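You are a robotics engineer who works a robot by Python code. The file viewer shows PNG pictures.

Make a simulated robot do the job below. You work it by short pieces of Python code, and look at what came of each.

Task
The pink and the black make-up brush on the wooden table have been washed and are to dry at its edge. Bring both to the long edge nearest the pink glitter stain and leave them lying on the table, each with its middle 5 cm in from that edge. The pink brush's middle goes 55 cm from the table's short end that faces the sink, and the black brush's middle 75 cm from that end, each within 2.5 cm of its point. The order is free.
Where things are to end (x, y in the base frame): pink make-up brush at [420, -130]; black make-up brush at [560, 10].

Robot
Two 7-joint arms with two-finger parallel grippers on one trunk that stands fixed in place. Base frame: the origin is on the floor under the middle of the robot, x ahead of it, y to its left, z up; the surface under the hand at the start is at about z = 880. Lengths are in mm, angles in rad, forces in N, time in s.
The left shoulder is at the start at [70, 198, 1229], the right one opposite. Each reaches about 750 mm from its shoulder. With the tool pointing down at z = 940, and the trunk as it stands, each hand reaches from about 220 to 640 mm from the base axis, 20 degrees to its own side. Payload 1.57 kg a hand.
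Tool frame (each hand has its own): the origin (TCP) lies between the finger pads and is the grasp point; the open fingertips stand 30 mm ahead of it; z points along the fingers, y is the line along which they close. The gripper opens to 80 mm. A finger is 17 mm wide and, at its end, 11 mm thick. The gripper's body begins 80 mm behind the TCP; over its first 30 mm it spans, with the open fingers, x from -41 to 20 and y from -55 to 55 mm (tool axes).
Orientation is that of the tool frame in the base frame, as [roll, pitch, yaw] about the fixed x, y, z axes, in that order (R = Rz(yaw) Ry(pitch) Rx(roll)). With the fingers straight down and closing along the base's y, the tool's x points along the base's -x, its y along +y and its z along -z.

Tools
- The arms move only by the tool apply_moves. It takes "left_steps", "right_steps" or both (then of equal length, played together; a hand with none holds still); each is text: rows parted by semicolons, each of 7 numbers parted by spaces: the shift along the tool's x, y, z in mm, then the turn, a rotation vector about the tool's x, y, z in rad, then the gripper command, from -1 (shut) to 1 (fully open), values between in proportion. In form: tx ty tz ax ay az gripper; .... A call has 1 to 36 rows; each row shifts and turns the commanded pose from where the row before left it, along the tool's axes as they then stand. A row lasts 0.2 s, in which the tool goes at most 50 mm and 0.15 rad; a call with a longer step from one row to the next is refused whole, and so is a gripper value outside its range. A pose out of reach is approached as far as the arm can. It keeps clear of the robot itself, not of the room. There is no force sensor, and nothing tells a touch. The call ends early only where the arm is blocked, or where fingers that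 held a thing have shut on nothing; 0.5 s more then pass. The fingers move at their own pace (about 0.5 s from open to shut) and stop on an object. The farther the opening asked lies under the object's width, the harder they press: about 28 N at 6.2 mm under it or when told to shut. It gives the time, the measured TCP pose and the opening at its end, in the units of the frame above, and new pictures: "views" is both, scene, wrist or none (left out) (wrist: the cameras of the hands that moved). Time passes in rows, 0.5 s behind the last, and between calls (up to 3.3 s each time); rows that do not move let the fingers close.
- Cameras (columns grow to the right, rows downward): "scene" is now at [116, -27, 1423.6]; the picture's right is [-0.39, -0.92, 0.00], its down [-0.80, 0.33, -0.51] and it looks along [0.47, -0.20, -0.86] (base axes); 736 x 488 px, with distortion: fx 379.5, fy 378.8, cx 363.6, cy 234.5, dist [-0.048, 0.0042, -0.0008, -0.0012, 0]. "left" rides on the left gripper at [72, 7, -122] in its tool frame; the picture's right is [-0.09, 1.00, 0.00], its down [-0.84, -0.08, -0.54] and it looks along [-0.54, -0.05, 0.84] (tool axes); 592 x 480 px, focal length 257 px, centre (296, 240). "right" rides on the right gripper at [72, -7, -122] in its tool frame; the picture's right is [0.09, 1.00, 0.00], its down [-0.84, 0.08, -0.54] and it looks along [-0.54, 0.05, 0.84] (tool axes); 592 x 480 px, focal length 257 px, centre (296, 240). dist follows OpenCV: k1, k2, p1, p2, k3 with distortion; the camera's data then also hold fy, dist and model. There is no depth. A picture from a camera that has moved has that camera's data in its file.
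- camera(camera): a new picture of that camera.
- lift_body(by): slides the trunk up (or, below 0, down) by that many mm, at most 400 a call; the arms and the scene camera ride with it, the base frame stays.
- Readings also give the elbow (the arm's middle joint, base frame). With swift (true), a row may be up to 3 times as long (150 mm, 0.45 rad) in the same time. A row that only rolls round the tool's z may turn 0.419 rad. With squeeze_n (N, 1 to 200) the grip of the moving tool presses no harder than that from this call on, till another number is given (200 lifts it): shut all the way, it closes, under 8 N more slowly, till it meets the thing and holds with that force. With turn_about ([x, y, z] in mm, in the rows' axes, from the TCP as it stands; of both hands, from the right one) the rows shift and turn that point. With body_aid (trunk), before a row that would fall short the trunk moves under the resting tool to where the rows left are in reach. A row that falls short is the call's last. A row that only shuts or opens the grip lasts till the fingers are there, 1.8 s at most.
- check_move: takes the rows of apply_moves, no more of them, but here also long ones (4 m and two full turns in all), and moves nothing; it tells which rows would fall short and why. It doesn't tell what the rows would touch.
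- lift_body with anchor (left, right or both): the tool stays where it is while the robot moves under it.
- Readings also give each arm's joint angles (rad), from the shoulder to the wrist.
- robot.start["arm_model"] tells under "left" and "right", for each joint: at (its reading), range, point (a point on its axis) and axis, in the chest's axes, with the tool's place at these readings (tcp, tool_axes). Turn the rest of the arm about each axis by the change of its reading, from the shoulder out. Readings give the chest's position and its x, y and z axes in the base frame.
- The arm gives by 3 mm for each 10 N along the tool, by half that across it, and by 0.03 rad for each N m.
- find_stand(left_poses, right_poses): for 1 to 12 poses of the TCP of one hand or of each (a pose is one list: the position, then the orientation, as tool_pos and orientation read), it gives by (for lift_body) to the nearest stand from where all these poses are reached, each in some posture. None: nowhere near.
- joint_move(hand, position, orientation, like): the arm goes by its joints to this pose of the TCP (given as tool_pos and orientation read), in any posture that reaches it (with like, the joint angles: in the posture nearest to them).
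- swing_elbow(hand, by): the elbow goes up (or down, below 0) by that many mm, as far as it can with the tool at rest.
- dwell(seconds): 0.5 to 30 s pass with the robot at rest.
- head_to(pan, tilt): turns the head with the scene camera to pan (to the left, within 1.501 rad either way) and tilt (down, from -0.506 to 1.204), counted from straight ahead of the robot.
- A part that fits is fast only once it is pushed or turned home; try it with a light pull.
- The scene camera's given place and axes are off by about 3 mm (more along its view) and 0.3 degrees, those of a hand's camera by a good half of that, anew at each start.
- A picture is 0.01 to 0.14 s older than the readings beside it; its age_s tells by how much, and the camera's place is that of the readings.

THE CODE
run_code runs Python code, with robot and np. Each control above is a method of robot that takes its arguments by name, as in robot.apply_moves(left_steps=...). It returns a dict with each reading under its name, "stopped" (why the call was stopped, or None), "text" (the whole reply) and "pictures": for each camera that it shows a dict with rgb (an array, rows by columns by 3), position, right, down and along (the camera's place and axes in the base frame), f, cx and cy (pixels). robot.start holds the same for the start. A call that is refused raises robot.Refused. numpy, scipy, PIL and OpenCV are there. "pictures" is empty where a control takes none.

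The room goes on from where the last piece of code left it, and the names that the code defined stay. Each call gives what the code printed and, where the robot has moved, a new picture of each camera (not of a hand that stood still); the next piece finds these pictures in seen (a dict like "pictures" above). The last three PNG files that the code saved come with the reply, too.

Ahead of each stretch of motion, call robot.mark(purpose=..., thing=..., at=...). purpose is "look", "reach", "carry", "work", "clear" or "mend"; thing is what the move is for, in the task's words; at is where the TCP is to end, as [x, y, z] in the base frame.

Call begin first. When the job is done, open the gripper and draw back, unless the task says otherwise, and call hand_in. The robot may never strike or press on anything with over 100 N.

Request:
begin()

```text
The code runs in /workdir/runs/start0.
clock: 0.0
left_tool_pos: [508.5, 89.9, 1128.1]
left_orientation: [-3.141, -0.002, -3.139]
left_finger_gap: 80.0
left_joint angles: [1.477, 0.424, -1.086, 1.548, 1.463, -2.012, 1.079]
left_elbow: [305.2, 277.9, 1216.8]
right_tool_pos: [444.0, -308.5, 1103.1]
right_orientation: [3.139, -0.001, -3.141]
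right_finger_gap: 80.2
right_joint angles: [-0.424, 2.224, 0.457, 1.913, 2.117, -1.335, 0.562]
right_elbow: [158.3, -389.0, 1366.2]
trunk travel left (down, up): [-803.0, 137.0]
chest position: [3.6, -2.0, 1229.2]
chest axes: [[1.0, 0.0002, -0.0028], [-0.0002, 1.0, 0.0007], [0.0028, -0.0007, 1.0]]
head pan, tilt: [-0.398, 1.038]
at 0 s; pictures: scene, right, left
```

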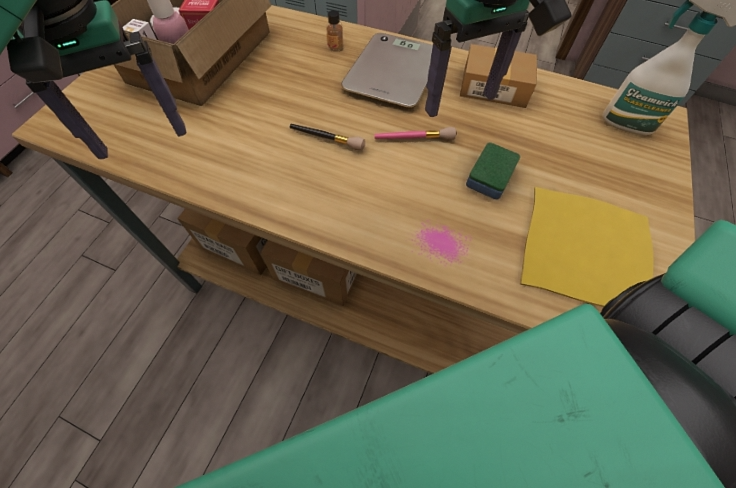

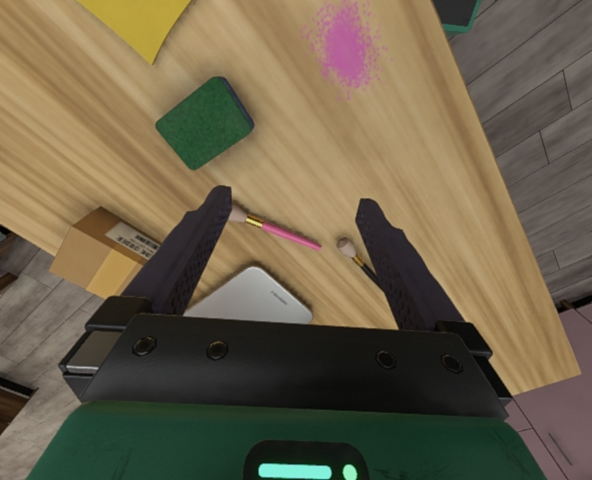

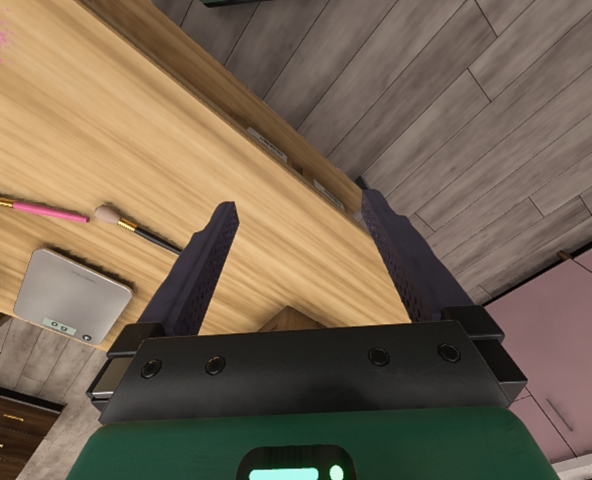

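```python
import cv2
from PIL import Image
print(robot.start.keys())
P=robot.start['pictures']
for k,v in P.items():
    print(k,{a:b for a,b in v.items() if a!='rgb'})
print(robot.start['arm_model'])
print(robot.start['text'])
def crop(p,x0,y0,x1,y1,s,name):
    im=Image.fromarray(p['rgb'][y0:y1,x0:x1].astype('uint8')).resize(((x1-x0)*s,(y1-y0)*s),Image.BICUBIC); im.save(name)
crop(P['scene'],270,90,490,190,6,'a.png')
crop(P['right'],200,180,400,320,6,'b.png')
crop(P['left'],0,170,200,270,6,'c.png')
```

```text
dict_keys(['stopped', 'text', 'clock', 'left_tool_pos', 'left_orientation', 'left_finger_gap', 'left_joint angles', 'left_elbow', 'right_tool_pos', 'right_orientation', 'right_finger_gap', 'right_joint angles', 'right_elbow', 'trunk travel left (down, up)', 'chest position', 'chest axes', 'head pan, tilt', 'pictures', 'arm_model'])
scene {'position': array([ 116. ,  -27. , 1423.6]), 'right': array([-3.869e-01, -9.221e-01,  4.000e-04]), 'down': array([-0.796 ,  0.3337, -0.5051]), 'along': array([ 0.4656, -0.1957, -0.8631]), 'f': 379.5, 'cx': 363.6, 'cy': 234.5, 'fy': 378.8, 'dist': array([-0.048 ,  0.0042, -0.0008, -0.0012,  0.    ]), 'model': 'radial', 'age_s': 0.02}
right {'position': array([ 371.8, -316.5, 1225.7]), 'right': array([-0.0924,  0.9957,  0.0023]), 'down': array([0.837 , 0.0765, 0.5418]), 'along': array([ 0.5394,  0.052 , -0.8405]), 'f': 257.3, 'cx': 296.0, 'cy': 240.0, 'age_s': 0.03}
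left {'position': array([ 437.9,   98.3, 1249.1]), 'right': array([9.180e-02, 9.957e-01, 7.000e-04]), 'down': array([ 0.8378, -0.0776,  0.5404]), 'along': array([ 0.5382, -0.049 , -0.8414]), 'f': 257.3, 'cx': 296.0, 'cy': 240.0, 'age_s': 0.018}
{'left': {'at': [1.4762, 0.42412, -1.08525, 1.54758, 1.46311, -2.01271, 1.07861], 'range': [[-1.15192, 2.96706], [-0.40143, 2.56563], [-2.56563, 2.56563], [0.03491, 2.51327], [-2.86234, 2.86234], [-2.00713, 2.00713], [-3.00197, 3.00197]], 'point': [[66.5, 134.4, 0.4], [66.5, 199.2, 0.4], [134.5, 230.1, -5.9], [304.5, 279.6, -8.6], [368.4, 219.0, 28.1], [501.6, 91.8, 111.6], [501.8, 91.8, 56.6]], 'axis': [[0.0, -1.0, 0.0007], [0.0916, 0.0007, 0.9958], [-0.9076, -0.4114, 0.0838], [0.1102, -0.426, -0.898], [-0.4261, 0.796, -0.4299], [-0.8809, -0.4734, -0.0033], [-0.0041, 0.0007, 1.0]], 'slides': [False, False, False, False, False, False, False], 'tcp': [502.4, 91.7, -98.4], 'tool_axes': [[-1.0, -0.0009, -0.0041], [-0.0009, 1.0, -0.0007], [0.0041, -0.0007, -1.0]]}, 'right': {'at': [-0.42377, 2.22372, 0.45728, 1.91236, 2.11674, -1.33465, 0.562], 'range': [[-1.15192, 2.96706], [-0.40143, 2.56563], [-2.56563, 2.56563], [0.03491, 2.51327], [-2.86234, 2.86234], [-2.00713, 2.00713], [-3.00197, 3.00197]], 'point': [[66.5, -132.6, 0.6], [66.5, -197.5, 0.6], [85.1, -257.0, 42.2], [155.3, -388.4, 138.0], [245.9, -359.4, 131.1], [436.2, -307.4, 86.7], [436.4, -307.4, 31.7]], 'axis': [[0.0, -1.0, 0.0007], [-0.9127, 0.0003, 0.4086], [0.2482, -0.7939, 0.555], [-0.1117, 0.5457, 0.8305], [0.8236, 0.5185, -0.2299], [0.5333, -0.8459, 0.0024], [0.0047, 0.0001, -1.0]], 'slides': [False, False, False, False, False, False, False], 'tcp': [437.2, -307.4, -123.3], 'tool_axes': [[-1.0, -0.0004, -0.0047], [-0.0004, 1.0, 0.0001], [0.0047, 0.0001, -1.0]]}}
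clock: 0.0
left_tool_pos: [508.5, 89.9, 1128.1]
left_orientation: [-3.141, -0.002, -3.139]
left_finger_gap: 80.0
left_joint angles: [1.477, 0.424, -1.086, 1.548, 1.463, -2.012, 1.079]
left_elbow: [305.2, 277.9, 1216.8]
right_tool_pos: [444.0, -308.5, 1103.1]
right_orientation: [3.139, -0.001, -3.141]
right_finger_gap: 80.2
right_joint angles: [-0.424, 2.224, 0.457, 1.913, 2.117, -1.335, 0.562]
right_elbow: [158.3, -389.0, 1366.2]
trunk travel left (down, up): [-803.0, 137.0]
chest position: [3.6, -2.0, 1229.2]
chest axes: [[1.0, 0.0002, -0.0028], [-0.0002, 1.0, 0.0007], [0.0028, -0.0007, 1.0]]
head pan, tilt: [-0.398, 1.038]
at 0 s; pictures: a.png, b.png, c.png
```

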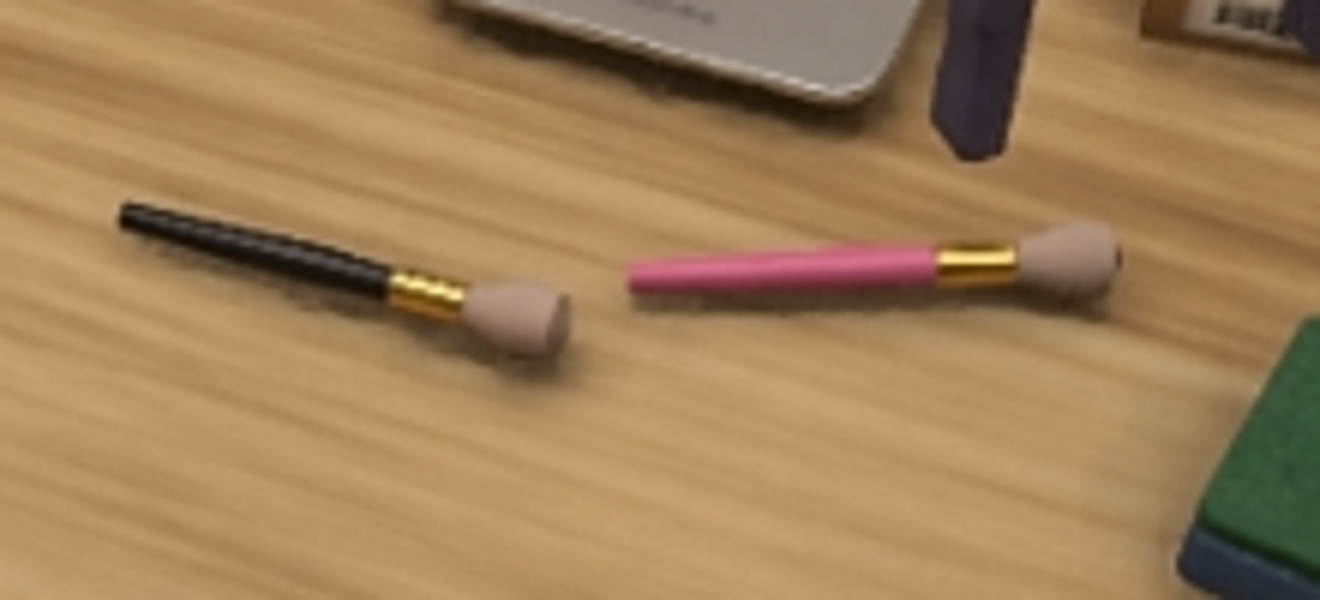

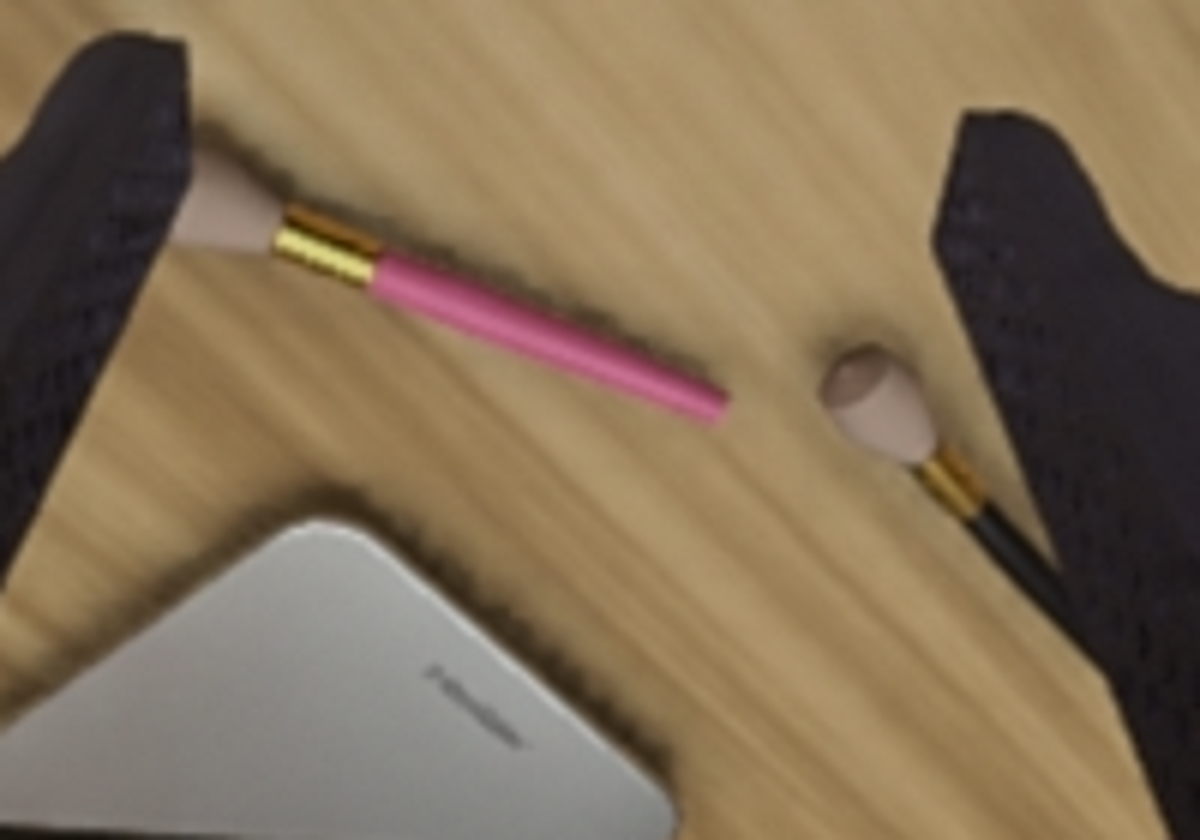

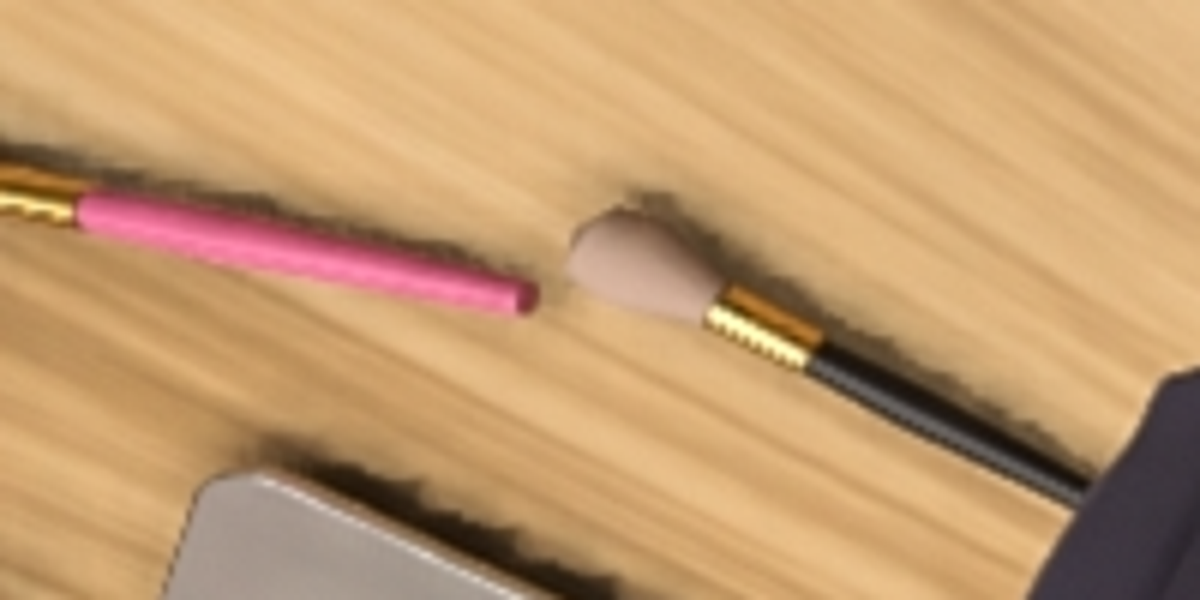

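```python
np.set_printoptions(precision=3,suppress=True)
def ray(p,u,v):
    if 'dist' in p:
        K=np.array([[p['f'],0,p['cx']],[0,p['fy'],p['cy']],[0,0,1]])
        x,y=cv2.undistortPoints(np.array([[[u,v]]],float),K,np.array(p['dist']))[0,0]
    else: x,y=(u-p['cx'])/p['f'],(v-p['cy'])/p['f']
    d=p['along']+x*p['right']+y*p['down']
    return np.array(p['position']),d/np.linalg.norm(d)
def onz(p,u,v,z):
    o,d=ray(p,u,v); return o+d*(z-o[2])/d[2]
def tri(obs):
    A=np.zeros((3,3));b=np.zeros(3);rs=[ray(*o) for o in obs]
    for o,d in rs:
        M=np.eye(3)-np.outer(d,d);A+=M;b+=M@o
    X=np.linalg.solve(A,b)
    return X,[np.linalg.norm(np.cross(X-o,d)).round(1) for o,d in rs]
def proj(p,X):
    d=np.array(X)-p['position'];c=np.array([d@p['right'],d@p['down'],d@p['along']])
    if 'dist' in p:
        K=np.array([[p['f'],0,p['cx']],[0,p['fy'],p['cy']],[0,0,1]])
        return cv2.projectPoints(c[None],np.zeros(3),np.zeros(3),K,np.array(p['dist']))[0][0,0]
    return np.array([p['cx']+p['f']*c[0]/c[2],p['cy']+p['f']*c[1]/c[2]])
S=lambda x,y:(P['scene'],270+x/6-.5,90+y/6-.5)
Rr=lambda x,y:(P['right'],200+x/6-.5,180+y/6-.5)
L=lambda x,y:(P['left'],x/6-.5,170+y/6-.5)
for n,o in dict(pend=[S(628,281),Rr(727,411),L(528,298)],pfer=[S(936,266),Rr(377,272),L(80,210)],pfer2=[S(1018,264),Rr(280,226)],
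  bfer=[S(390,287),Rr(978,510),L(816,355)],bfer2=[S(465,304),Rr(930,458),L(716,305)],btip=[S(560,323),Rr(860,372),L(585,240)],
  stain=[(P['scene'],440.5,243),(P['right'],345,46)]).items():
    print(n,tri(o),[onz(*k,888) for k in o])
print('ptip',onz(*S(1122,260),893),'bend',onz(*S(121,214),885))
for uv in [(13,134),(200,205),(400,282),(530,329),(688,100),(694,220)]:
    print(uv,onz(P['scene'],*uv,880))
for uv in [(432,0),(500,180),(581,373),(515,394)]:
    print(uv,onz(P['right'],*uv,880))
for uv in [(78,0),(300,175),(370,235)]:
    print(uv,onz(P['left'],*uv,880))
im=cv2.resize(P['scene']['rgb'].astype('uint8'),None,fx=2,fy=2,interpolation=cv2.INTER_CUBIC)
for X in [(420,-130,880),(560,10,880)]:
    u=proj(P['scene'],X);cv2.circle(im,(int(u[0]*2),int(u[1]*2)),5,(255,0,0),2)
Image.fromarray(im).save('a.png')
```

```text
pend (array([ 602.899, -253.967,  883.309]), [np.float64(1.2), np.float64(0.4), np.float64(1.5)]) [array([ 600.202, -252.587,  888.   ]), array([ 600.054, -255.051,  888.   ]), array([ 599.335, -248.061,  888.   ])]
pfer (array([ 565.345, -347.431,  889.385]), [np.float64(1.5), np.float64(1.0), np.float64(1.2)]) [array([ 568.045, -347.661,  888.   ]), array([ 566.105, -348.536,  888.   ]), array([ 564.57 , -348.419,  888.   ])]
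pfer2 (array([ 555.313, -371.652,  890.326]), [np.float64(1.3), np.float64(1.3)]) [array([ 558.668, -372.837,  888.   ]), array([ 555.277, -372.579,  888.   ])]
bfer (array([ 625.174, -180.686,  888.583]), [np.float64(1.2), np.float64(1.1), np.float64(2.1)]) [array([ 627.356, -180.906,  888.   ]), array([ 626.78 , -180.863,  888.   ]), array([ 623.128, -179.806,  888.   ])]
bfer2 (array([ 606.85 , -198.891,  891.017]), [np.float64(1.1), np.float64(1.2), np.float64(2.3)]) [array([ 611.051, -200.413,  888.   ]), array([ 610.389, -197.983,  888.   ]), array([ 605.922, -199.623,  888.   ])]
btip (array([ 584.072, -222.612,  892.087]), [np.float64(3.0), np.float64(1.8), np.float64(1.5)]) [array([ 591.689, -225.256,  888.   ]), array([ 584.632, -222.209,  888.   ]), array([ 584.528, -224.495,  888.   ])]
stain (array([ 343.742, -263.23 ,  878.326]), [np.float64(3.1), np.float64(3.1)]) [array([ 342.056, -257.038,  888.   ]), array([ 342.243, -266.75 ,  888.   ])]
ptip [ 543.31  -401.737  893.   ] bend [ 696.2   -111.217  885.   ]
(13, 134) [909.808 423.034 880.   ]
(200, 205) [575.335  90.909 880.   ]
(400, 282) [ 308.692 -169.218  880.   ]
(530, 329) [ 166.445 -313.104  880.   ]
(688, 100) [ 449.254 -947.093  880.   ]
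(694, 220) [ 210.095 -700.83   880.   ]
(432, 0) [ 297.202 -186.171  880.   ]
(500, 180) [468.866 -21.461 880.   ]
(581, 373) [910.715 423.637 880.   ]
(515, 394) [1018.291  318.936  880.   ]
(78, 0) [ 349.866 -126.615  880.   ]
(300, 175) [561.692  93.047 880.   ]
(370, 235) [675.525 201.82  880.   ]
at 0 s; pictures: a.png
```

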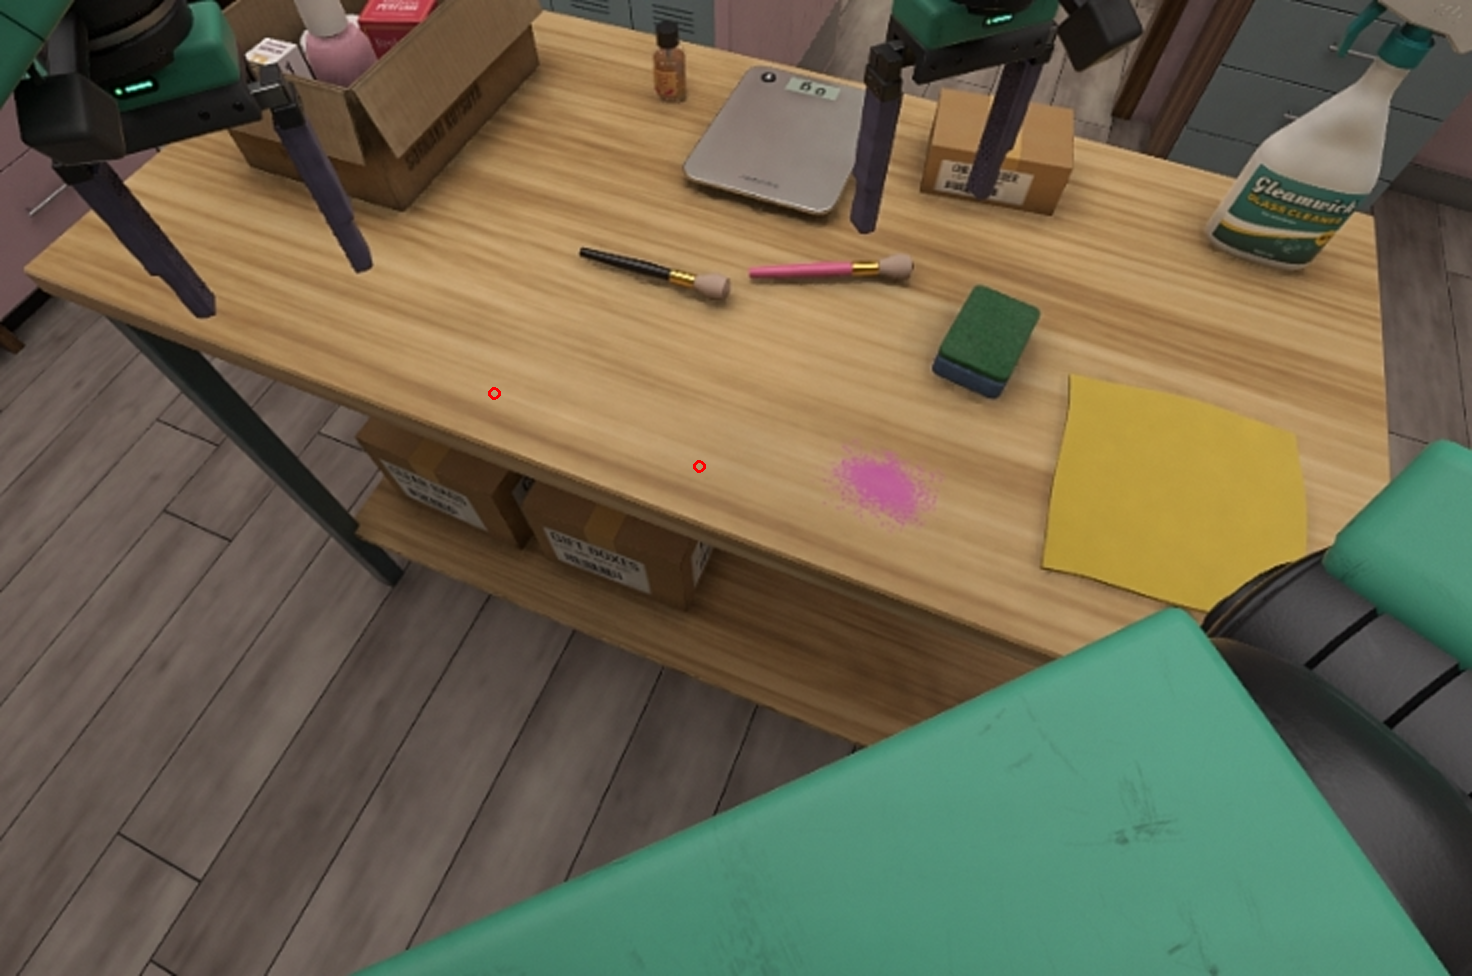

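```python
from scipy.spatial.transform import Rotation as Rot, Slerp
R0=np.diag([-1.,1,-1])
def ori(yaw,tilt=0):
    # yaw: brush direction (deg); tilt: fingers lean ahead along that direction
    return Rot.from_euler('z',yaw,degrees=True).as_matrix()@Rot.from_euler('y',-tilt,degrees=True).as_matrix()@R0
def rpy(R): return list(Rot.from_matrix(R).as_euler('xyz'))
def pose(st,h): return np.array(st[h+'_tool_pos'],float),Rot.from_euler('xyz',st[h+'_orientation']).as_matrix()
def rows(p,R,way):
    out=[]
    for q,Q,g in way:
        t=R.T@(np.array(q)-p);a=Rot.from_matrix(R.T@Q).as_rotvec()
        out.append(' '.join(['%.2f'%x for x in t]+['%.4f'%x for x in a]+['%.3f'%g]));p=np.array(q,float);R=Q
    return '; '.join(out)
st=robot.start
p,R=pose(st,'right')
print(ori(45,20))
for tl in (15,20,25,30):
    zb=ori(45,tl)[:,2]
    gb=np.array([640,-167,888])-22*zb; pb=np.array([561,9,888])-22*zb
    way=[((573,-328,980),ori(68),0),((573,-328,912),ori(68),0),((560,-310,970),ori(68),0),((420,-131,970),ori(45),0),((420,-131,912),ori(45),0),((420,-131,970),ori(45),0),(gb-70*zb,ori(45,tl),0),(gb,ori(45,tl),0),(gb-50*zb,ori(45,tl),0),(pb,ori(45,tl),0)]
    print(tl,robot.check_move(right_steps=rows(p,R,way))['text'])
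    print(robot.find_stand(right_poses=[list(map(float,q))+rpy(Q) for q,Q,g in way])['text'])
```

```text
[[-0.664 -0.707  0.242]
 [-0.664  0.707  0.242]
 [-0.342  0.    -0.94 ]]
15 right hand would fall short: row 1, 2, 3, 7, 8, 9, 10 (row 1: joint 1, 2 at its end (1 is at the shoulder); short by 15.0 mm and 0.087 rad; another posture of the arm reaches the last pose; with body_aid the robot looks for a place from which the rows are in reach)
by: None
20 right hand would fall short: row 1, 2, 3, 7, 8, 9, 10 (row 1: joint 1, 2 at its end (1 is at the shoulder); short by 15.0 mm and 0.087 rad; another posture of the arm reaches the last pose; with body_aid the robot looks for a place from which the rows are in reach)
by: None
25 right hand would fall short: row 1, 2, 3, 7, 8, 9, 10 (row 1: joint 1, 2 at its end (1 is at the shoulder); short by 15.0 mm and 0.087 rad; another posture of the arm reaches the last pose; with body_aid the robot looks for a place from which the rows are in reach)
by: None
30 right hand would fall short: row 1, 2, 3, 8, 9, 10 (row 1: joint 1, 2 at its end (1 is at the shoulder); short by 15.0 mm and 0.087 rad; another posture of the arm reaches the last pose; with body_aid the robot looks for a place from which the rows are in reach)
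by: None
at 0 s; pictures: scene
```

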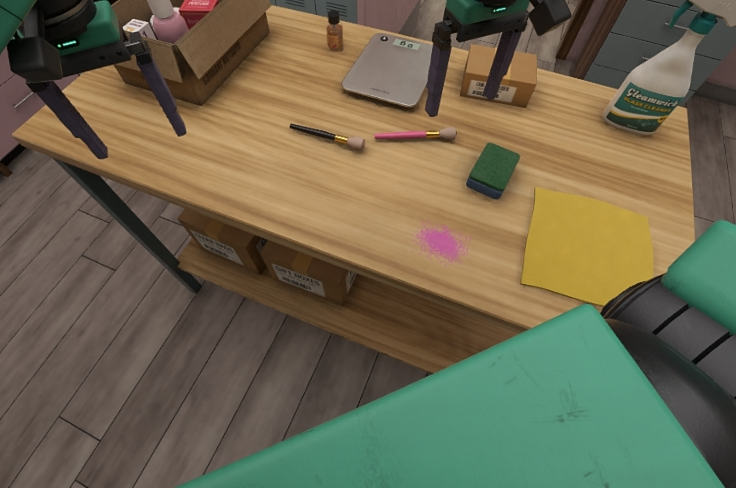

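```python
from scipy.optimize import least_squares
AM=robot.start['arm_model']
def fk(h,q,chest=np.array([3.6,-2,1229.2])):
    m=AM[h];R=np.eye(3);t=np.zeros(3);pts=[]
    for i in range(7):
        a=np.array(m['axis'][i]);a=a/np.linalg.norm(a);c=np.array(m['point'][i])
        pts.append(R@c+t)
        Ri=Rot.from_rotvec(a*(q[i]-m['at'][i])).as_matrix()
        t=R@(c-Ri@c)+t;R=R@Ri
    return R@np.array(m['tcp'])+t+chest,R@np.array(m['tool_axes']).T,np.array(pts)+chest
def ik(h,p,Rt,q0,dz=0,w=0.5):
    rg=np.array(AM[h]['range']);ch=np.array([3.6,-2,1229.2+dz])
    q0=np.clip(q0,rg[:,0]+1e-3,rg[:,1]-1e-3)
    def f(q):
        a,b,_=fk(h,q,ch)
        return np.r_[a-p,300*Rot.from_matrix(b.T@Rt).as_rotvec(),w*(q-q0)]
    r=least_squares(f,q0,bounds=(rg[:,0],rg[:,1]))
    return r.x,np.linalg.norm(r.fun[:6]),fk(h,r.x,ch)[2]
q0=np.array(st['right_joint angles'])
for dz in (0,-50,-100):
  for nm,c,yaw,tls in (('pink',(573,-328,888),68,(0,10,20)),('black',(640,-167,888),45,(20,25,30,35)),('pinkP',(420,-131,888),45,(0,10)),('blackP',(561,9,888),45,(20,30))):
    for tl in tls:
        Q=ori(yaw,tl);pp=np.array(c)-22*Q[:,2]
        q,e,pts=ik('right',pp,Q,q0,dz)
        s=robot.find_stand(right_poses=[list(map(float,pp))+rpy(Q)])['text'] if dz==0 else ''
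        print(dz,nm,tl,q,round(e,1),pts[3].round(),s)
```

```text
0 pink 0 [-1.152  2.566  0.475  1.331  2.225 -0.854 -0.857] 40.8 [ 278. -325. 1296.] by: -100.0
0 pink 10 [-1.152  2.566  0.414  1.247  2.52  -0.793 -1.11 ] 34.5 [ 277. -326. 1295.] by: -100.0
0 pink 20 [-1.152  2.566  0.332  1.167  2.862 -0.782 -1.396] 35.5 [ 277. -328. 1294.] by: -100.0
0 black 20 [-1.152  2.566  0.627  1.57   2.004 -0.494 -0.096] 70.9 [ 279. -322. 1299.] by: -100.0
0 black 25 [-1.152  2.566  0.596  1.574  2.049 -0.398 -0.138] 63.0 [ 278. -322. 1298.] by: -100.0
0 black 30 [-1.152  2.566  0.566  1.579  2.113 -0.301 -0.197] 56.9 [ 278. -323. 1298.] by: -100.0
0 black 35 [-1.152  2.566  0.54   1.586  2.205 -0.207 -0.285] 53.0 [ 278. -324. 1297.] by: -100.0
0 pinkP 0 [-1.149  2.566  0.715  2.056  1.64  -0.876  0.513] 0.0 [ 279. -320. 1301.] by: 0.0
0 pinkP 10 [-1.069  2.46   0.563  2.198  1.376 -0.667  0.656] 0.0 [ 260. -345. 1308.] by: 0.0
0 blackP 20 [-1.152  2.566  0.75   1.974  1.371 -0.508  0.678] 98.6 [ 279. -320. 1301.] by: -100.0
0 blackP 30 [-1.152  2.566  0.638  1.974  1.032 -0.326  0.961] 82.2 [ 279. -322. 1299.] by: -100.0
-50 pink 0 [-1.152  2.566  0.582  1.215  2.228 -1.035 -0.901] 20.9 [ 278. -323. 1248.] 
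-50 pink 10 [-1.152  2.566  0.509  1.119  2.503 -0.978 -1.126] 13.6 [ 278. -324. 1247.] 
-50 pink 20 [-1.152  2.566  0.404  1.032  2.833 -0.961 -1.381] 13.3 [ 277. -326. 1245.] 
-50 black 20 [-1.152  2.566  0.74   1.481  2.067 -0.65  -0.17 ] 48.6 [ 279. -320. 1251.] 
-50 black 25 [-1.152  2.566  0.709  1.477  2.131 -0.559 -0.228] 39.0 [ 279. -320. 1250.] 
-50 black 30 [-1.152  2.566  0.677  1.472  2.222 -0.466 -0.312] 31.2 [ 279. -321. 1250.] 
-50 black 35 [-1.152  2.566  0.646  1.465  2.359 -0.379 -0.442] 25.4 [ 279. -321. 1249.] 
-50 pinkP 0 [-0.97   2.566  0.713  2.107  1.817 -0.921  0.442] 0.0 [ 263. -320. 1287.] 
-50 pinkP 10 [-0.885  2.444  0.579  2.263  1.591 -0.728  0.549] 0.0 [ 240. -348. 1290.] 
-50 blackP 20 [-1.152  2.566  0.879  1.939  1.502 -0.632  0.582] 76.4 [ 279. -318. 1254.] 
-50 blackP 30 [-1.152  2.566  0.775  1.959  1.242 -0.442  0.79 ] 55.8 [ 279. -319. 1252.] 
-100 pink 0 [-1.152  2.566  0.71   1.1    2.195 -1.22  -0.928] 7.0 [ 279. -320. 1200.] 
-100 pink 10 [-1.152  2.546  0.657  1.012  2.414 -1.168 -1.107] 0.0 [ 276. -326. 1198.] 
-100 pink 20 [-1.152  2.485  0.634  0.975  2.599 -1.136 -1.268] 0.0 [ 269. -339. 1195.] 
-100 black 20 [-1.152  2.566  0.864  1.391  2.086 -0.817 -0.208] 32.1 [ 279. -318. 1204.] 
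-100 black 25 [-1.152  2.566  0.833  1.38   2.153 -0.732 -0.268] 21.0 [ 279. -318. 1203.] 
-100 black 30 [-1.152  2.566  0.798  1.368  2.243 -0.644 -0.35 ] 11.4 [ 279. -319. 1202.] 
-100 black 35 [-1.152  2.566  0.761  1.354  2.371 -0.557 -0.468] 3.5 [ 279. -319. 1202.] 
-100 pinkP 0 [-0.814  2.564  0.734  2.12   1.993 -0.993  0.36 ] 0.0 [ 243. -320. 1266.] 
-100 pinkP 10 [-0.736  2.413  0.635  2.285  1.796 -0.83   0.441] 0.0 [ 219. -353. 1262.] 
-100 blackP 20 [-1.152  2.566  1.015  1.895  1.609 -0.771  0.506] 59.6 [ 279. -316. 1208.] 
-100 blackP 30 [-1.152  2.566  0.927  1.924  1.424 -0.583  0.647] 35.4 [ 279. -317. 1205.]
at 0 s; pictures: scene
```

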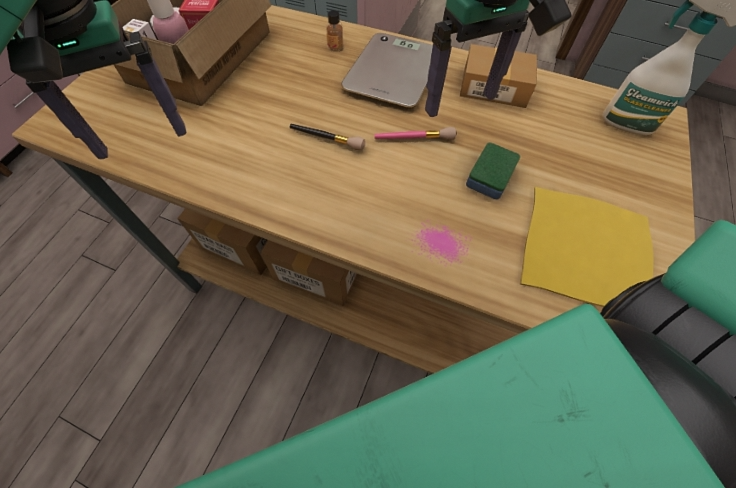

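```python
rg=np.array(AM['right']['range'])
cases=(('pink',(573,-328,888),68,(0,10)),('black',(640,-167,888),45,(20,25,30,35)),('pinkP',(420,-131,888),45,(0,10)),('blackP',(561,9,888),45,(25,30,35)))
for dz in (-150,-200,-250,-300):
  for nm,c,yaw,tls in cases:
    for tl in tls:
        Q=ori(yaw,tl);pp=np.array(c)-22*Q[:,2]
        q,e,pts=ik('right',pp,Q,q0,dz)
        q2,e2,_=ik('right',pp+[0,0,45],Q,q,dz)
        print(dz,nm,tl,q,round(e,1),round(e2,1),pts[3].round())
rng=np.random.default_rng(0)
for dz in (0,-80):
  for nm,c,yaw,tls in cases:
    for tl in tls[:2]:
        Q=ori(yaw,tl);pp=np.array(c)-22*Q[:,2]
        sol=[]
        for k in range(8):
            q,e,pts=ik('right',pp,Q,rng.uniform(rg[:,0],rg[:,1]),dz)
            if e<1: sol.append((np.min(np.minimum(q-rg[:,0],rg[:,1]-q)),q,pts[3].round()))
        sol.sort(key=lambda s:-s[0])
        print(dz,nm,tl,len(sol),sol[:2])
```

```text
152  2.552  0.946  1.289  2.194 -0.825 -0.337] 0.0 0.0 [ 278. -320. 1155.]
-150 black 35 [-1.152  2.474  0.952  1.377  2.172 -0.725 -0.342] 0.0 0.0 [ 268. -336. 1151.]
-150 pinkP 0 [-0.71   2.536  0.798  2.097  2.119 -1.116  0.299] 0.0 0.0 [ 226. -325. 1232.]
-150 pinkP 10 [-0.621  2.382  0.712  2.266  1.974 -0.956  0.353] 0.0 0.0 [ 199. -358. 1226.]
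-150 blackP 25 [-1.152  2.566  1.123  1.858  1.633 -0.832  0.488] 34.8 29.3 [ 279. -314. 1160.]
-150 blackP 30 [-1.152  2.566  1.084  1.874  1.56  -0.739  0.542] 21.6 14.9 [ 279. -315. 1159.]
-150 blackP 35 [-1.152  2.566  1.035  1.891  1.459 -0.638  0.621] 9.4 1.3 [ 279. -315. 1158.]
-200 pink 0 [-1.118  2.566  0.978  0.936  2.068 -1.546 -0.948] 0.0 2.1 [ 276. -316. 1114.]
-200 pink 10 [-1.07   2.482  0.93   0.967  2.217 -1.459 -1.022] 0.0 0.0 [ 263. -335. 1117.]
-200 black 20 [-1.152  2.566  1.149  1.235  2.028 -1.15  -0.223] 18.1 19.8 [ 279. -314. 1111.]
-200 black 25 [-1.152  2.566  1.125  1.212  2.083 -1.08  -0.271] 4.7 5.9 [ 279. -314. 1110.]
-200 black 30 [-1.074  2.557  0.984  1.256  2.222 -0.94  -0.333] 0.0 0.0 [ 272. -318. 1122.]
-200 black 35 [-1.063  2.478  0.978  1.353  2.211 -0.834 -0.336] 0.0 0.0 [ 262. -335. 1120.]
-200 pinkP 0 [-0.623  2.525  0.86   2.04   2.233 -1.245  0.246] 0.0 0.0 [ 210. -327. 1195.]
-200 pinkP 10 [-0.531  2.368  0.792  2.209  2.125 -1.089  0.284] 0.0 0.0 [ 184. -360. 1186.]
-200 blackP 25 [-1.152  2.566  1.269  1.803  1.704 -0.983  0.436] 29.0 29.2 [ 278. -313. 1114.]
-200 blackP 30 [-1.152  2.566  1.239  1.817  1.653 -0.898  0.47 ] 14.5 13.8 [ 278. -313. 1113.]
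-200 blackP 35 [-1.152  2.566  1.202  1.834  1.587 -0.806  0.519] 0.7 0.0 [ 278. -314. 1112.]
-250 pink 0 [-1.152  2.566  1.245  0.848  1.891 -1.732 -0.946] 2.8 12.3 [ 278. -313. 1063.]
-250 pink 10 [-1.038  2.549  0.985  0.818  2.219 -1.601 -1.052] 0.0 3.1 [ 267. -320. 1079.]
-250 black 20 [-1.152  2.566  1.305  1.179  1.969 -1.301 -0.214] 20.3 27.3 [ 278. -313. 1065.]
-250 black 25 [-1.152  2.566  1.287  1.152  2.014 -1.238 -0.254] 6.3 12.9 [ 278. -313. 1065.]
-250 black 30 [-1.042  2.566  1.085  1.184  2.201 -1.083 -0.322] 0.0 0.0 [ 269. -315. 1082.]
-250 black 35 [-0.991  2.504  1.011  1.286  2.256 -0.952 -0.343] 0.0 0.0 [ 258. -329. 1086.]
-250 pinkP 0 [-0.553  2.533  0.918  1.949  2.331 -1.375  0.198] 0.0 0.0 [ 198. -324. 1157.]
-250 pinkP 10 [-0.462  2.377  0.867  2.117  2.252 -1.222  0.228] 0.0 0.0 [ 173. -357. 1147.]
-250 blackP 25 [-1.152  2.566  1.411  1.749  1.749 -1.125  0.4  ] 29.5 35.0 [ 277. -312. 1068.]
-250 blackP 30 [-1.152  2.566  1.389  1.761  1.712 -1.049  0.423] 14.1 19.0 [ 277. -313. 1067.]
-250 blackP 35 [-1.131  2.566  1.337  1.78   1.681 -0.949  0.452] 0.0 3.3 [ 276. -313. 1070.]
-300 pink 0 [-1.152  2.566  1.46   0.819  1.742 -1.875 -0.936] 13.6 28.0 [ 276. -312. 1019.]
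-300 pink 10 [-1.152  2.566  1.48   0.688  1.846 -1.837 -1.02 ] 4.5 18.7 [ 276. -312. 1020.]
-300 black 20 [-1.152  2.566  1.463  1.14   1.898 -1.435 -0.198] 28.4 40.1 [ 276. -312. 1019.]
-300 black 25 [-1.152  2.566  1.452  1.111  1.933 -1.377 -0.23 ] 13.9 25.5 [ 276. -312. 1019.]
-300 black 30 [-1.147  2.566  1.428  1.082  1.984 -1.313 -0.271] 0.0 11.0 [ 276. -312. 1019.]
-300 black 35 [-0.939  2.554  1.055  1.17   2.299 -1.082 -0.359] 0.0 0.0 [ 256. -318. 1050.]
-300 pinkP 0 [-0.502  2.562  0.971  1.824  2.411 -1.509  0.154] 0.0 0.0 [ 190. -317. 1117.]
-300 pinkP 10 [-0.413  2.408  0.935  1.993  2.355 -1.354  0.18 ] 0.0 0.0 [ 165. -350. 1107.]
-300 blackP 25 [-1.152  2.566  1.546  1.699  1.774 -1.254  0.377] 35.8 46.0 [ 275. -312. 1021.]
-300 blackP 30 [-1.152  2.566  1.531  1.708  1.745 -1.185  0.391] 19.8 29.7 [ 276. -312. 1021.]
-300 blackP 35 [-1.152  2.566  1.511  1.719  1.712 -1.111  0.411] 4.1 13.6 [ 276. -312. 1020.]
0 pink 0 4 [(np.float64(0.3092504654998366), array([ 1.378, -0.045,  1.669,  0.344, -1.606, -1.356, -1.492]), array([ 316., -216., 1180.])), (np.float64(3.1827873669953988e-12), array([ 1.048,  0.395, -0.097,  0.526, -2.862,  1.599,  1.662]), array([ 285., -293., 1139.]))]
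0 pink 10 5 [(np.float64(0.4155951833293418), array([ 1.186,  0.014,  0.849,  0.506, -0.591, -1.545, -1.577]), array([ 309., -224., 1154.])), (np.float64(0.40963167214665286), array([ 0.943,  0.501, -0.551,  0.894,  0.89 , -1.597, -1.119]), array([ 267., -307., 1117.]))]
0 black 20 7 [(np.float64(0.6682616194118194), array([ 1.001,  0.267, -0.743,  0.875,  0.896, -1.327, -0.459]), array([ 289., -247., 1115.])), (np.float64(0.5134843137571747), array([ 0.953,  0.112, -0.405,  0.803,  0.586, -1.402, -0.583]), array([ 289., -217., 1107.]))]
0 black 25 4 [(np.float64(0.7271332782799504), array([ 0.915,  0.331, -0.695,  1.01 ,  0.914, -1.28 , -0.455]), array([ 275., -264., 1100.])), (np.float64(0.10503592798282785), array([ 1.466, -0.296,  1.946,  0.547, -1.452, -1.075, -1.173]), array([ 314., -151., 1195.]))]
0 pinkP 0 2 [(np.float64(0.4641980976696334), array([ 1.36 ,  0.841, -1.729,  2.049,  1.298, -1.36 ,  0.463]), array([ 252., -367., 1187.])), (np.float64(0.46199102362824096), array([ 1.465,  0.829, -1.843,  2.051,  1.342, -1.297,  0.478]), array([ 257., -366., 1203.]))]
0 pinkP 10 3 [(np.float64(1.0658141036401503e-14), array([ 2.062,  0.693, -2.566,  2.198,  1.371, -0.68 ,  0.653]), array([ 259., -347., 1305.])), (np.float64(2.6645352591003757e-15), array([ 0.121, -0.389,  0.249,  2.055,  2.862,  1.973,  1.995]), array([ 126., -111., 1001.]))]
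0 blackP 25 3 [(np.float64(0.07334908455044137), array([ 0.518, -0.328, -0.283,  1.313,  0.037, -1.503, -0.396]), array([ 210., -112., 1040.])), (np.float64(4.440892098500626e-16), array([ 1.639,  0.276, -2.238,  1.103, -1.106,  0.606,  3.002]), array([ 317., -247., 1230.]))]
0 blackP 30 2 [(np.float64(0.5504480580487557), array([ 0.596,  0.149, -0.759,  1.508,  0.527, -1.323, -0.015]), array([ 228., -218., 1035.])), (np.float64(0.03203139064987859), array([ 0.911,  0.38 , -0.994,  1.203, -2.149,  1.075,  2.97 ]), array([ 270., -271., 1095.]))]
-80 pink 0 4 [(np.float64(0.5069705792304051), array([ 1.617,  0.63 , -1.939,  0.542, -1.257,  1.433,  1.837]), array([ 288., -326., 1151.])), (np.float64(0.28223569458309883), array([ 1.22 ,  0.553, -0.577,  0.604, -2.405,  1.725,  1.784]), array([ 286., -318., 1097.]))]
-80 pink 10 4 [(np.float64(0.5624072606514344), array([ 1.567,  0.743, -1.834,  0.597, -1.178,  1.388,  1.764]), array([ 272., -349., 1143.])), (np.float64(0.15145436183699768), array([ 1.13 ,  0.068,  0.392,  0.778, -0.158, -1.856, -1.472]), array([ 306., -227., 1068.]))]
-80 black 20 6 [(np.float64(0.5482737757126803), array([ 1.382,  0.452, -1.318,  0.583, -1.579,  1.254,  2.429]), array([ 304., -285., 1113.])), (np.float64(0.42638752418756254), array([ 1.035,  0.225, -0.526,  1.009,  0.75 , -1.581, -0.443]), array([ 295., -242., 1045.]))]
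-80 black 25 5 [(np.float64(0.9203369004440136), array([ 1.434,  0.626, -1.512,  1.215,  1.571, -1.087, -0.223]), array([ 287., -323., 1122.])), (np.float64(0.5983435972388795), array([ 1.557,  0.561, -1.886,  0.749, -1.042,  1.006,  2.404]), array([ 296., -310., 1139.]))]
-80 pinkP 0 1 [(np.float64(4.5852210917018965e-12), array([ 0.769,  0.644, -0.834,  2.11 ,  1.096, -2.007,  0.337]), array([ 232., -333., 1011.]))]
-80 pinkP 10 4 [(np.float64(0.23058191930529892), array([ 1.966,  0.966, -2.128,  2.283,  1.51 , -1.102,  0.497]), array([ 225., -392., 1199.])), (np.float64(0.22466198827861028), array([ 0.688,  0.815, -0.801,  2.261,  1.087, -1.782,  0.332]), array([ 204., -368., 1019.]))]
-80 blackP 25 2 [(np.float64(0.40193284272946395), array([ 0.783,  0.113, -0.741,  1.55 ,  0.62 , -1.605,  0.056]), array([ 262., -209.,  987.])), (np.float64(3.3639757646142243e-14), array([ 0.627, -0.401, -0.233,  1.414, -0.009, -1.721, -0.394]), array([226., -96., 982.]))]
-80 blackP 30 4 [(np.float64(0.40160516698754467), array([ 1.857,  0.432, -2.164,  1.734,  1.45 , -0.612,  0.612]), array([ 301., -283., 1202.])), (np.float64(0.01761154474153681), array([ 1.929,  0.332, -2.388,  1.333, -0.907,  0.517,  2.984]), array([ 304., -263., 1216.]))]
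at 0 s; pictures: none, as the robot has not moved
```

```python
for tl in (10,15):
  Q=ori(68,tl);pp=np.array((573,-328,888))-22*Q[:,2]+np.array([0,0,100])
  for qs in ([1.1,0.55,-0.6,0.9,0.9,-1.7,-1.1],[1.4,0.8,-1.3,1.0,1.7,-1.4,-1.0],[0.9,0.6,-0.6,1.0,1.0,-1.8,-1.0]):
    q,e,pts=ik('right',pp,Q,np.array(qs))
    print(tl,q,e)
    for s in np.linspace(0,1,7):
        a,b,pts=fk('right',q0+s*(q-q0));print('  ',a.round(),b[:,2],pts[3].round(),pts[5].round())
print(onz(P['scene'],628,125,880), onz(P['scene'],492,180,895), onz(P['scene'],413,108,885), onz(P['scene'],343,90,885),onz(P['scene'],201,104,880))
```

```text
10 [ 1.067  0.568 -0.538  1.055  0.954 -1.83  -1.022] 0.0008355183023843953
   [ 441. -309. 1106.] [ 0.003 -0.    -1.   ] [ 159. -390. 1367.] [ 440. -309. 1316.]
   [ 448. -422. 1136.] [ 0.179  0.02  -0.984] [ 113. -429. 1323.] [ 410. -426. 1343.]
   [ 435. -500. 1114.] [ 0.258  0.062 -0.964] [  95. -448. 1261.] [ 380. -513. 1317.]
   [ 437. -522. 1058.] [ 0.263  0.139 -0.955] [ 111. -445. 1197.] [ 382. -552. 1258.]
   [ 468. -490. 1004.] [ 0.211  0.221 -0.952] [ 155. -422. 1149.] [ 424. -536. 1204.]
   [ 519. -419.  983.] [ 0.128  0.246 -0.961] [ 215. -380. 1131.] [ 492. -470. 1185.]
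   [ 572. -332. 1010.] [ 0.065  0.161 -0.985] [ 273. -322. 1146.] [ 558. -365. 1216.]
10 [ 1.448  0.817 -1.381  1.107  1.59  -1.517 -0.908] 0.0004891178208694007
   [ 441. -309. 1106.] [ 0.003 -0.    -1.   ] [ 159. -390. 1367.] [ 440. -309. 1316.]
   [ 434. -419. 1117.] [ 0.134  0.079 -0.988] [ 109. -426. 1332.] [ 406. -435. 1325.]
   [ 419. -477. 1079.] [ 0.201  0.191 -0.961] [  89. -446. 1276.] [ 377. -517. 1281.]
   [ 429. -476. 1020.] [ 0.203  0.312 -0.928] [ 104. -448. 1221.] [ 387. -541. 1215.]
   [ 466. -431.  977.] [ 0.148  0.385 -0.911] [ 149. -434. 1185.] [ 435. -512. 1168.]
   [ 518. -374.  970.] [ 0.075  0.347 -0.935] [ 208. -404. 1181.] [ 502. -447. 1167.]
   [ 572. -332. 1010.] [ 0.065  0.161 -0.985] [ 260. -363. 1212.] [ 558. -365. 1216.]
10 [ 1.076  0.587 -0.572  1.061  0.989 -1.818 -1.01 ] 0.00015731211156992775
   [ 441. -309. 1106.] [ 0.003 -0.    -1.   ] [ 159. -390. 1367.] [ 440. -309. 1316.]
   [ 447. -422. 1135.] [ 0.175  0.022 -0.984] [ 113. -429. 1324.] [ 410. -426. 1342.]
   [ 434. -498. 1112.] [ 0.253  0.067 -0.965] [  95. -448. 1262.] [ 381. -512. 1315.]
   [ 437. -520. 1056.] [ 0.257  0.146 -0.955] [ 110. -446. 1199.] [ 383. -551. 1257.]
   [ 468. -487. 1003.] [ 0.206  0.228 -0.952] [ 154. -423. 1151.] [ 425. -535. 1203.]
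   [ 519. -417.  983.] [ 0.125  0.25  -0.96 ] [ 214. -382. 1133.] [ 493. -469. 1185.]
   [ 572. -332. 1010.] [ 0.065  0.161 -0.985] [ 272. -325. 1148.] [ 558. -365. 1216.]
15 [ 1.036  0.594 -0.479  1.07   1.01  -1.809 -1.044] 0.0009885548003140357
   [ 441. -309. 1106.] [ 0.003 -0.    -1.   ] [ 159. -390. 1367.] [ 440. -309. 1316.]
   [ 449. -418. 1138.] [ 0.182  0.027 -0.983] [ 114. -428. 1324.] [ 411. -424. 1344.]
   [ 438. -495. 1119.] [ 0.271  0.073 -0.96 ] [  96. -447. 1263.] [ 381. -510. 1321.]
   [ 440. -520. 1067.] [ 0.288  0.153 -0.945] [ 109. -446. 1200.] [ 379. -552. 1265.]
   [ 470. -490. 1013.] [ 0.248  0.244 -0.938] [ 151. -424. 1151.] [ 418. -542. 1210.]
   [ 520. -421.  990.] [ 0.17   0.291 -0.942] [ 209. -384. 1131.] [ 484. -482. 1187.]
   [ 571. -333. 1009.] [ 0.097  0.24  -0.966] [ 267. -329. 1143.] [ 551. -384. 1212.]
15 [ 1.424  0.857 -1.344  1.113  1.647 -1.481 -0.949] 0.00049036240926447
   [ 441. -309. 1106.] [ 0.003 -0.    -1.   ] [ 159. -390. 1367.] [ 440. -309. 1316.]
   [ 435. -416. 1119.] [ 0.138  0.083 -0.987] [ 110. -425. 1333.] [ 406. -433. 1326.]
   [ 422. -474. 1085.] [ 0.215  0.197 -0.956] [  88. -445. 1280.] [ 377. -516. 1285.]
   [ 432. -476. 1029.] [ 0.23   0.32  -0.919] [ 102. -449. 1225.] [ 383. -544. 1222.]
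   [ 468. -435.  985.] [ 0.187  0.403 -0.896] [ 144. -436. 1188.] [ 429. -520. 1173.]
   [ 518. -378.  976.] [ 0.119  0.389 -0.913] [ 200. -409. 1182.] [ 493. -460. 1168.]
   [ 571. -333. 1009.] [ 0.097  0.24  -0.966] [ 253. -371. 1210.] [ 551. -384. 1212.]
15 [ 1.044  0.613 -0.513  1.075  1.043 -1.795 -1.033] 0.00010113338933530086
   [ 441. -309. 1106.] [ 0.003 -0.    -1.   ] [ 159. -390. 1367.] [ 440. -309. 1316.]
   [ 448. -418. 1137.] [ 0.178  0.029 -0.984] [ 114. -428. 1325.] [ 411. -424. 1343.]
   [ 437. -493. 1118.] [ 0.266  0.078 -0.961] [  95. -447. 1264.] [ 381. -510. 1319.]
   [ 440. -517. 1065.] [ 0.283  0.16  -0.946] [ 109. -446. 1202.] [ 380. -551. 1264.]
   [ 470. -488. 1013.] [ 0.243  0.25  -0.937] [ 150. -425. 1154.] [ 419. -540. 1210.]
   [ 519. -420.  989.] [ 0.167  0.294 -0.941] [ 208. -386. 1133.] [ 484. -481. 1187.]
   [ 571. -333. 1009.] [ 0.097  0.24  -0.966] [ 266. -332. 1145.] [ 551. -384. 1212.]
[ 439.605 -756.858  880.   ] [ 416.465 -400.702  895.   ] [ 645.894 -359.959  885.   ] [ 753.504 -247.154  885.   ] [836.707  42.466 880.   ]
at 0 s; pictures: none, as the robot has not moved
```

```python
pl,Rl=pose(st,'left')
U=np.array([0,0,1.])
for D in (150,170):
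 for tp,tl in ((12,30),(12,33),(15,36)):
    zb=ori(45,tl)[:,2]
    gb=np.array([630,-177,888+D])-22*zb; pb=np.array([550,-2,888+D])-22*zb
    gp=np.array([569,-338,888+D])-22*ori(68,tp)[:,2]; pp=np.array([412,-139,888+D])-22*ori(45,tp)[:,2]
    way=[(gp+60*U,ori(68,tp),0),(gp,ori(68,tp),0),(gp+45*U,ori(68,tp),0),(pp+45*U,ori(45,tp),0),(pp,ori(45,tp),0),(pp+50*U,ori(45,tp),0),(gb+55*U,ori(45,tl),0),(gb,ori(45,tl),0),(gb+40*U,ori(45,tl),0),(pb+40*U,ori(45,tl),0),(pb,ori(45,tl),0),(pb-100*zb,ori(45,tl),0)]
    wl=[((430,220,1128),Rl,1)]*len(way)
    print(D,tp,tl,robot.check_move(right_steps=rows(p,R,way),left_steps=rows(pl,Rl,wl))['text'])
    for X,Q,_ in [way[1],way[7],way[10]]: print('   ',ik('right',X,Q,q0)[:2])
crop(P['scene'],0,0,240,180,5,'a.png')
crop(P['scene'],400,0,600,140,6,'b.png')
```

```text
150 12 30 right hand would fall short: row 11 (row 11: joint 1, 2 at its end (1 is at the shoulder); short by 31.0 mm and 0.0 rad; another posture of the arm reaches the last pose; with body_aid the robot looks for a place from which the rows are in reach)
    (array([-1.131,  2.407,  0.902,  1.046,  2.218, -1.332, -1.05 ]), np.float64(0.007317022371808753))
    (array([-1.123,  2.494,  0.931,  1.363,  2.17 , -0.815, -0.323]), np.float64(0.0037904028275416142))
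    (array([-1.152,  2.566,  1.085,  1.88 ,  1.566, -0.758,  0.542]), np.float64(8.07774479288227))
150 12 33 every row is in reach
    (array([-1.131,  2.407,  0.902,  1.046,  2.218, -1.332, -1.05 ]), np.float64(0.007317022371808753))
    (array([-1.12 ,  2.45 ,  0.928,  1.413,  2.163, -0.755, -0.33 ]), np.float64(0.0036610569748353923))
    (array([-1.152,  2.566,  1.056,  1.891,  1.508, -0.697,  0.587]), np.float64(0.5564424806901429))
150 15 36 every row is in reach
    (array([-1.137,  2.378,  0.921,  1.045,  2.243, -1.322, -1.079]), np.float64(0.007354921470852204))
    (array([-1.12 ,  2.407,  0.928,  1.457,  2.156, -0.696, -0.34 ]), np.float64(0.0036202957273710336))
    (array([-1.089,  2.566,  0.953,  1.934,  1.447, -0.577,  0.664]), np.float64(0.0027585591590512048))
170 12 30 right hand would fall short: row 11 (row 11: joint 1, 2 at its end (1 is at the shoulder); short by 11.0 mm and 0.0 rad; another posture of the arm reaches the last pose; with body_aid the robot looks for a place from which the rows are in reach)
    (array([-1.1  ,  2.417,  0.911,  1.025,  2.223, -1.379, -1.049]), np.float64(0.0075064812009069245))
    (array([-1.087,  2.495,  0.94 ,  1.355,  2.187, -0.859, -0.323]), np.float64(0.003756985261816908))
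    (array([-1.152,  2.566,  1.15 ,  1.856,  1.61 , -0.826,  0.509]), np.float64(4.441749587965325))
170 12 33 every row is in reach
    (array([-1.1  ,  2.417,  0.911,  1.025,  2.223, -1.379, -1.049]), np.float64(0.0075064812009069245))
    (array([-1.082,  2.45 ,  0.937,  1.406,  2.18 , -0.798, -0.328]), np.float64(0.0035956595041540733))
    (array([-1.111,  2.566,  1.079,  1.885,  1.579, -0.731,  0.551]), np.float64(0.0032278182426038926))
170 15 36 every row is in reach
    (array([-1.104,  2.387,  0.928,  1.025,  2.248, -1.368, -1.075]), np.float64(0.007516022043453078))
    (array([-1.08 ,  2.407,  0.935,  1.453,  2.173, -0.738, -0.337]), np.float64(0.003522013125373635))
    (array([-1.038,  2.566,  0.969,  1.934,  1.536, -0.604,  0.616]), np.float64(0.0024438213898234943))
at 0 s; pictures: scene, a.png, b.png
```

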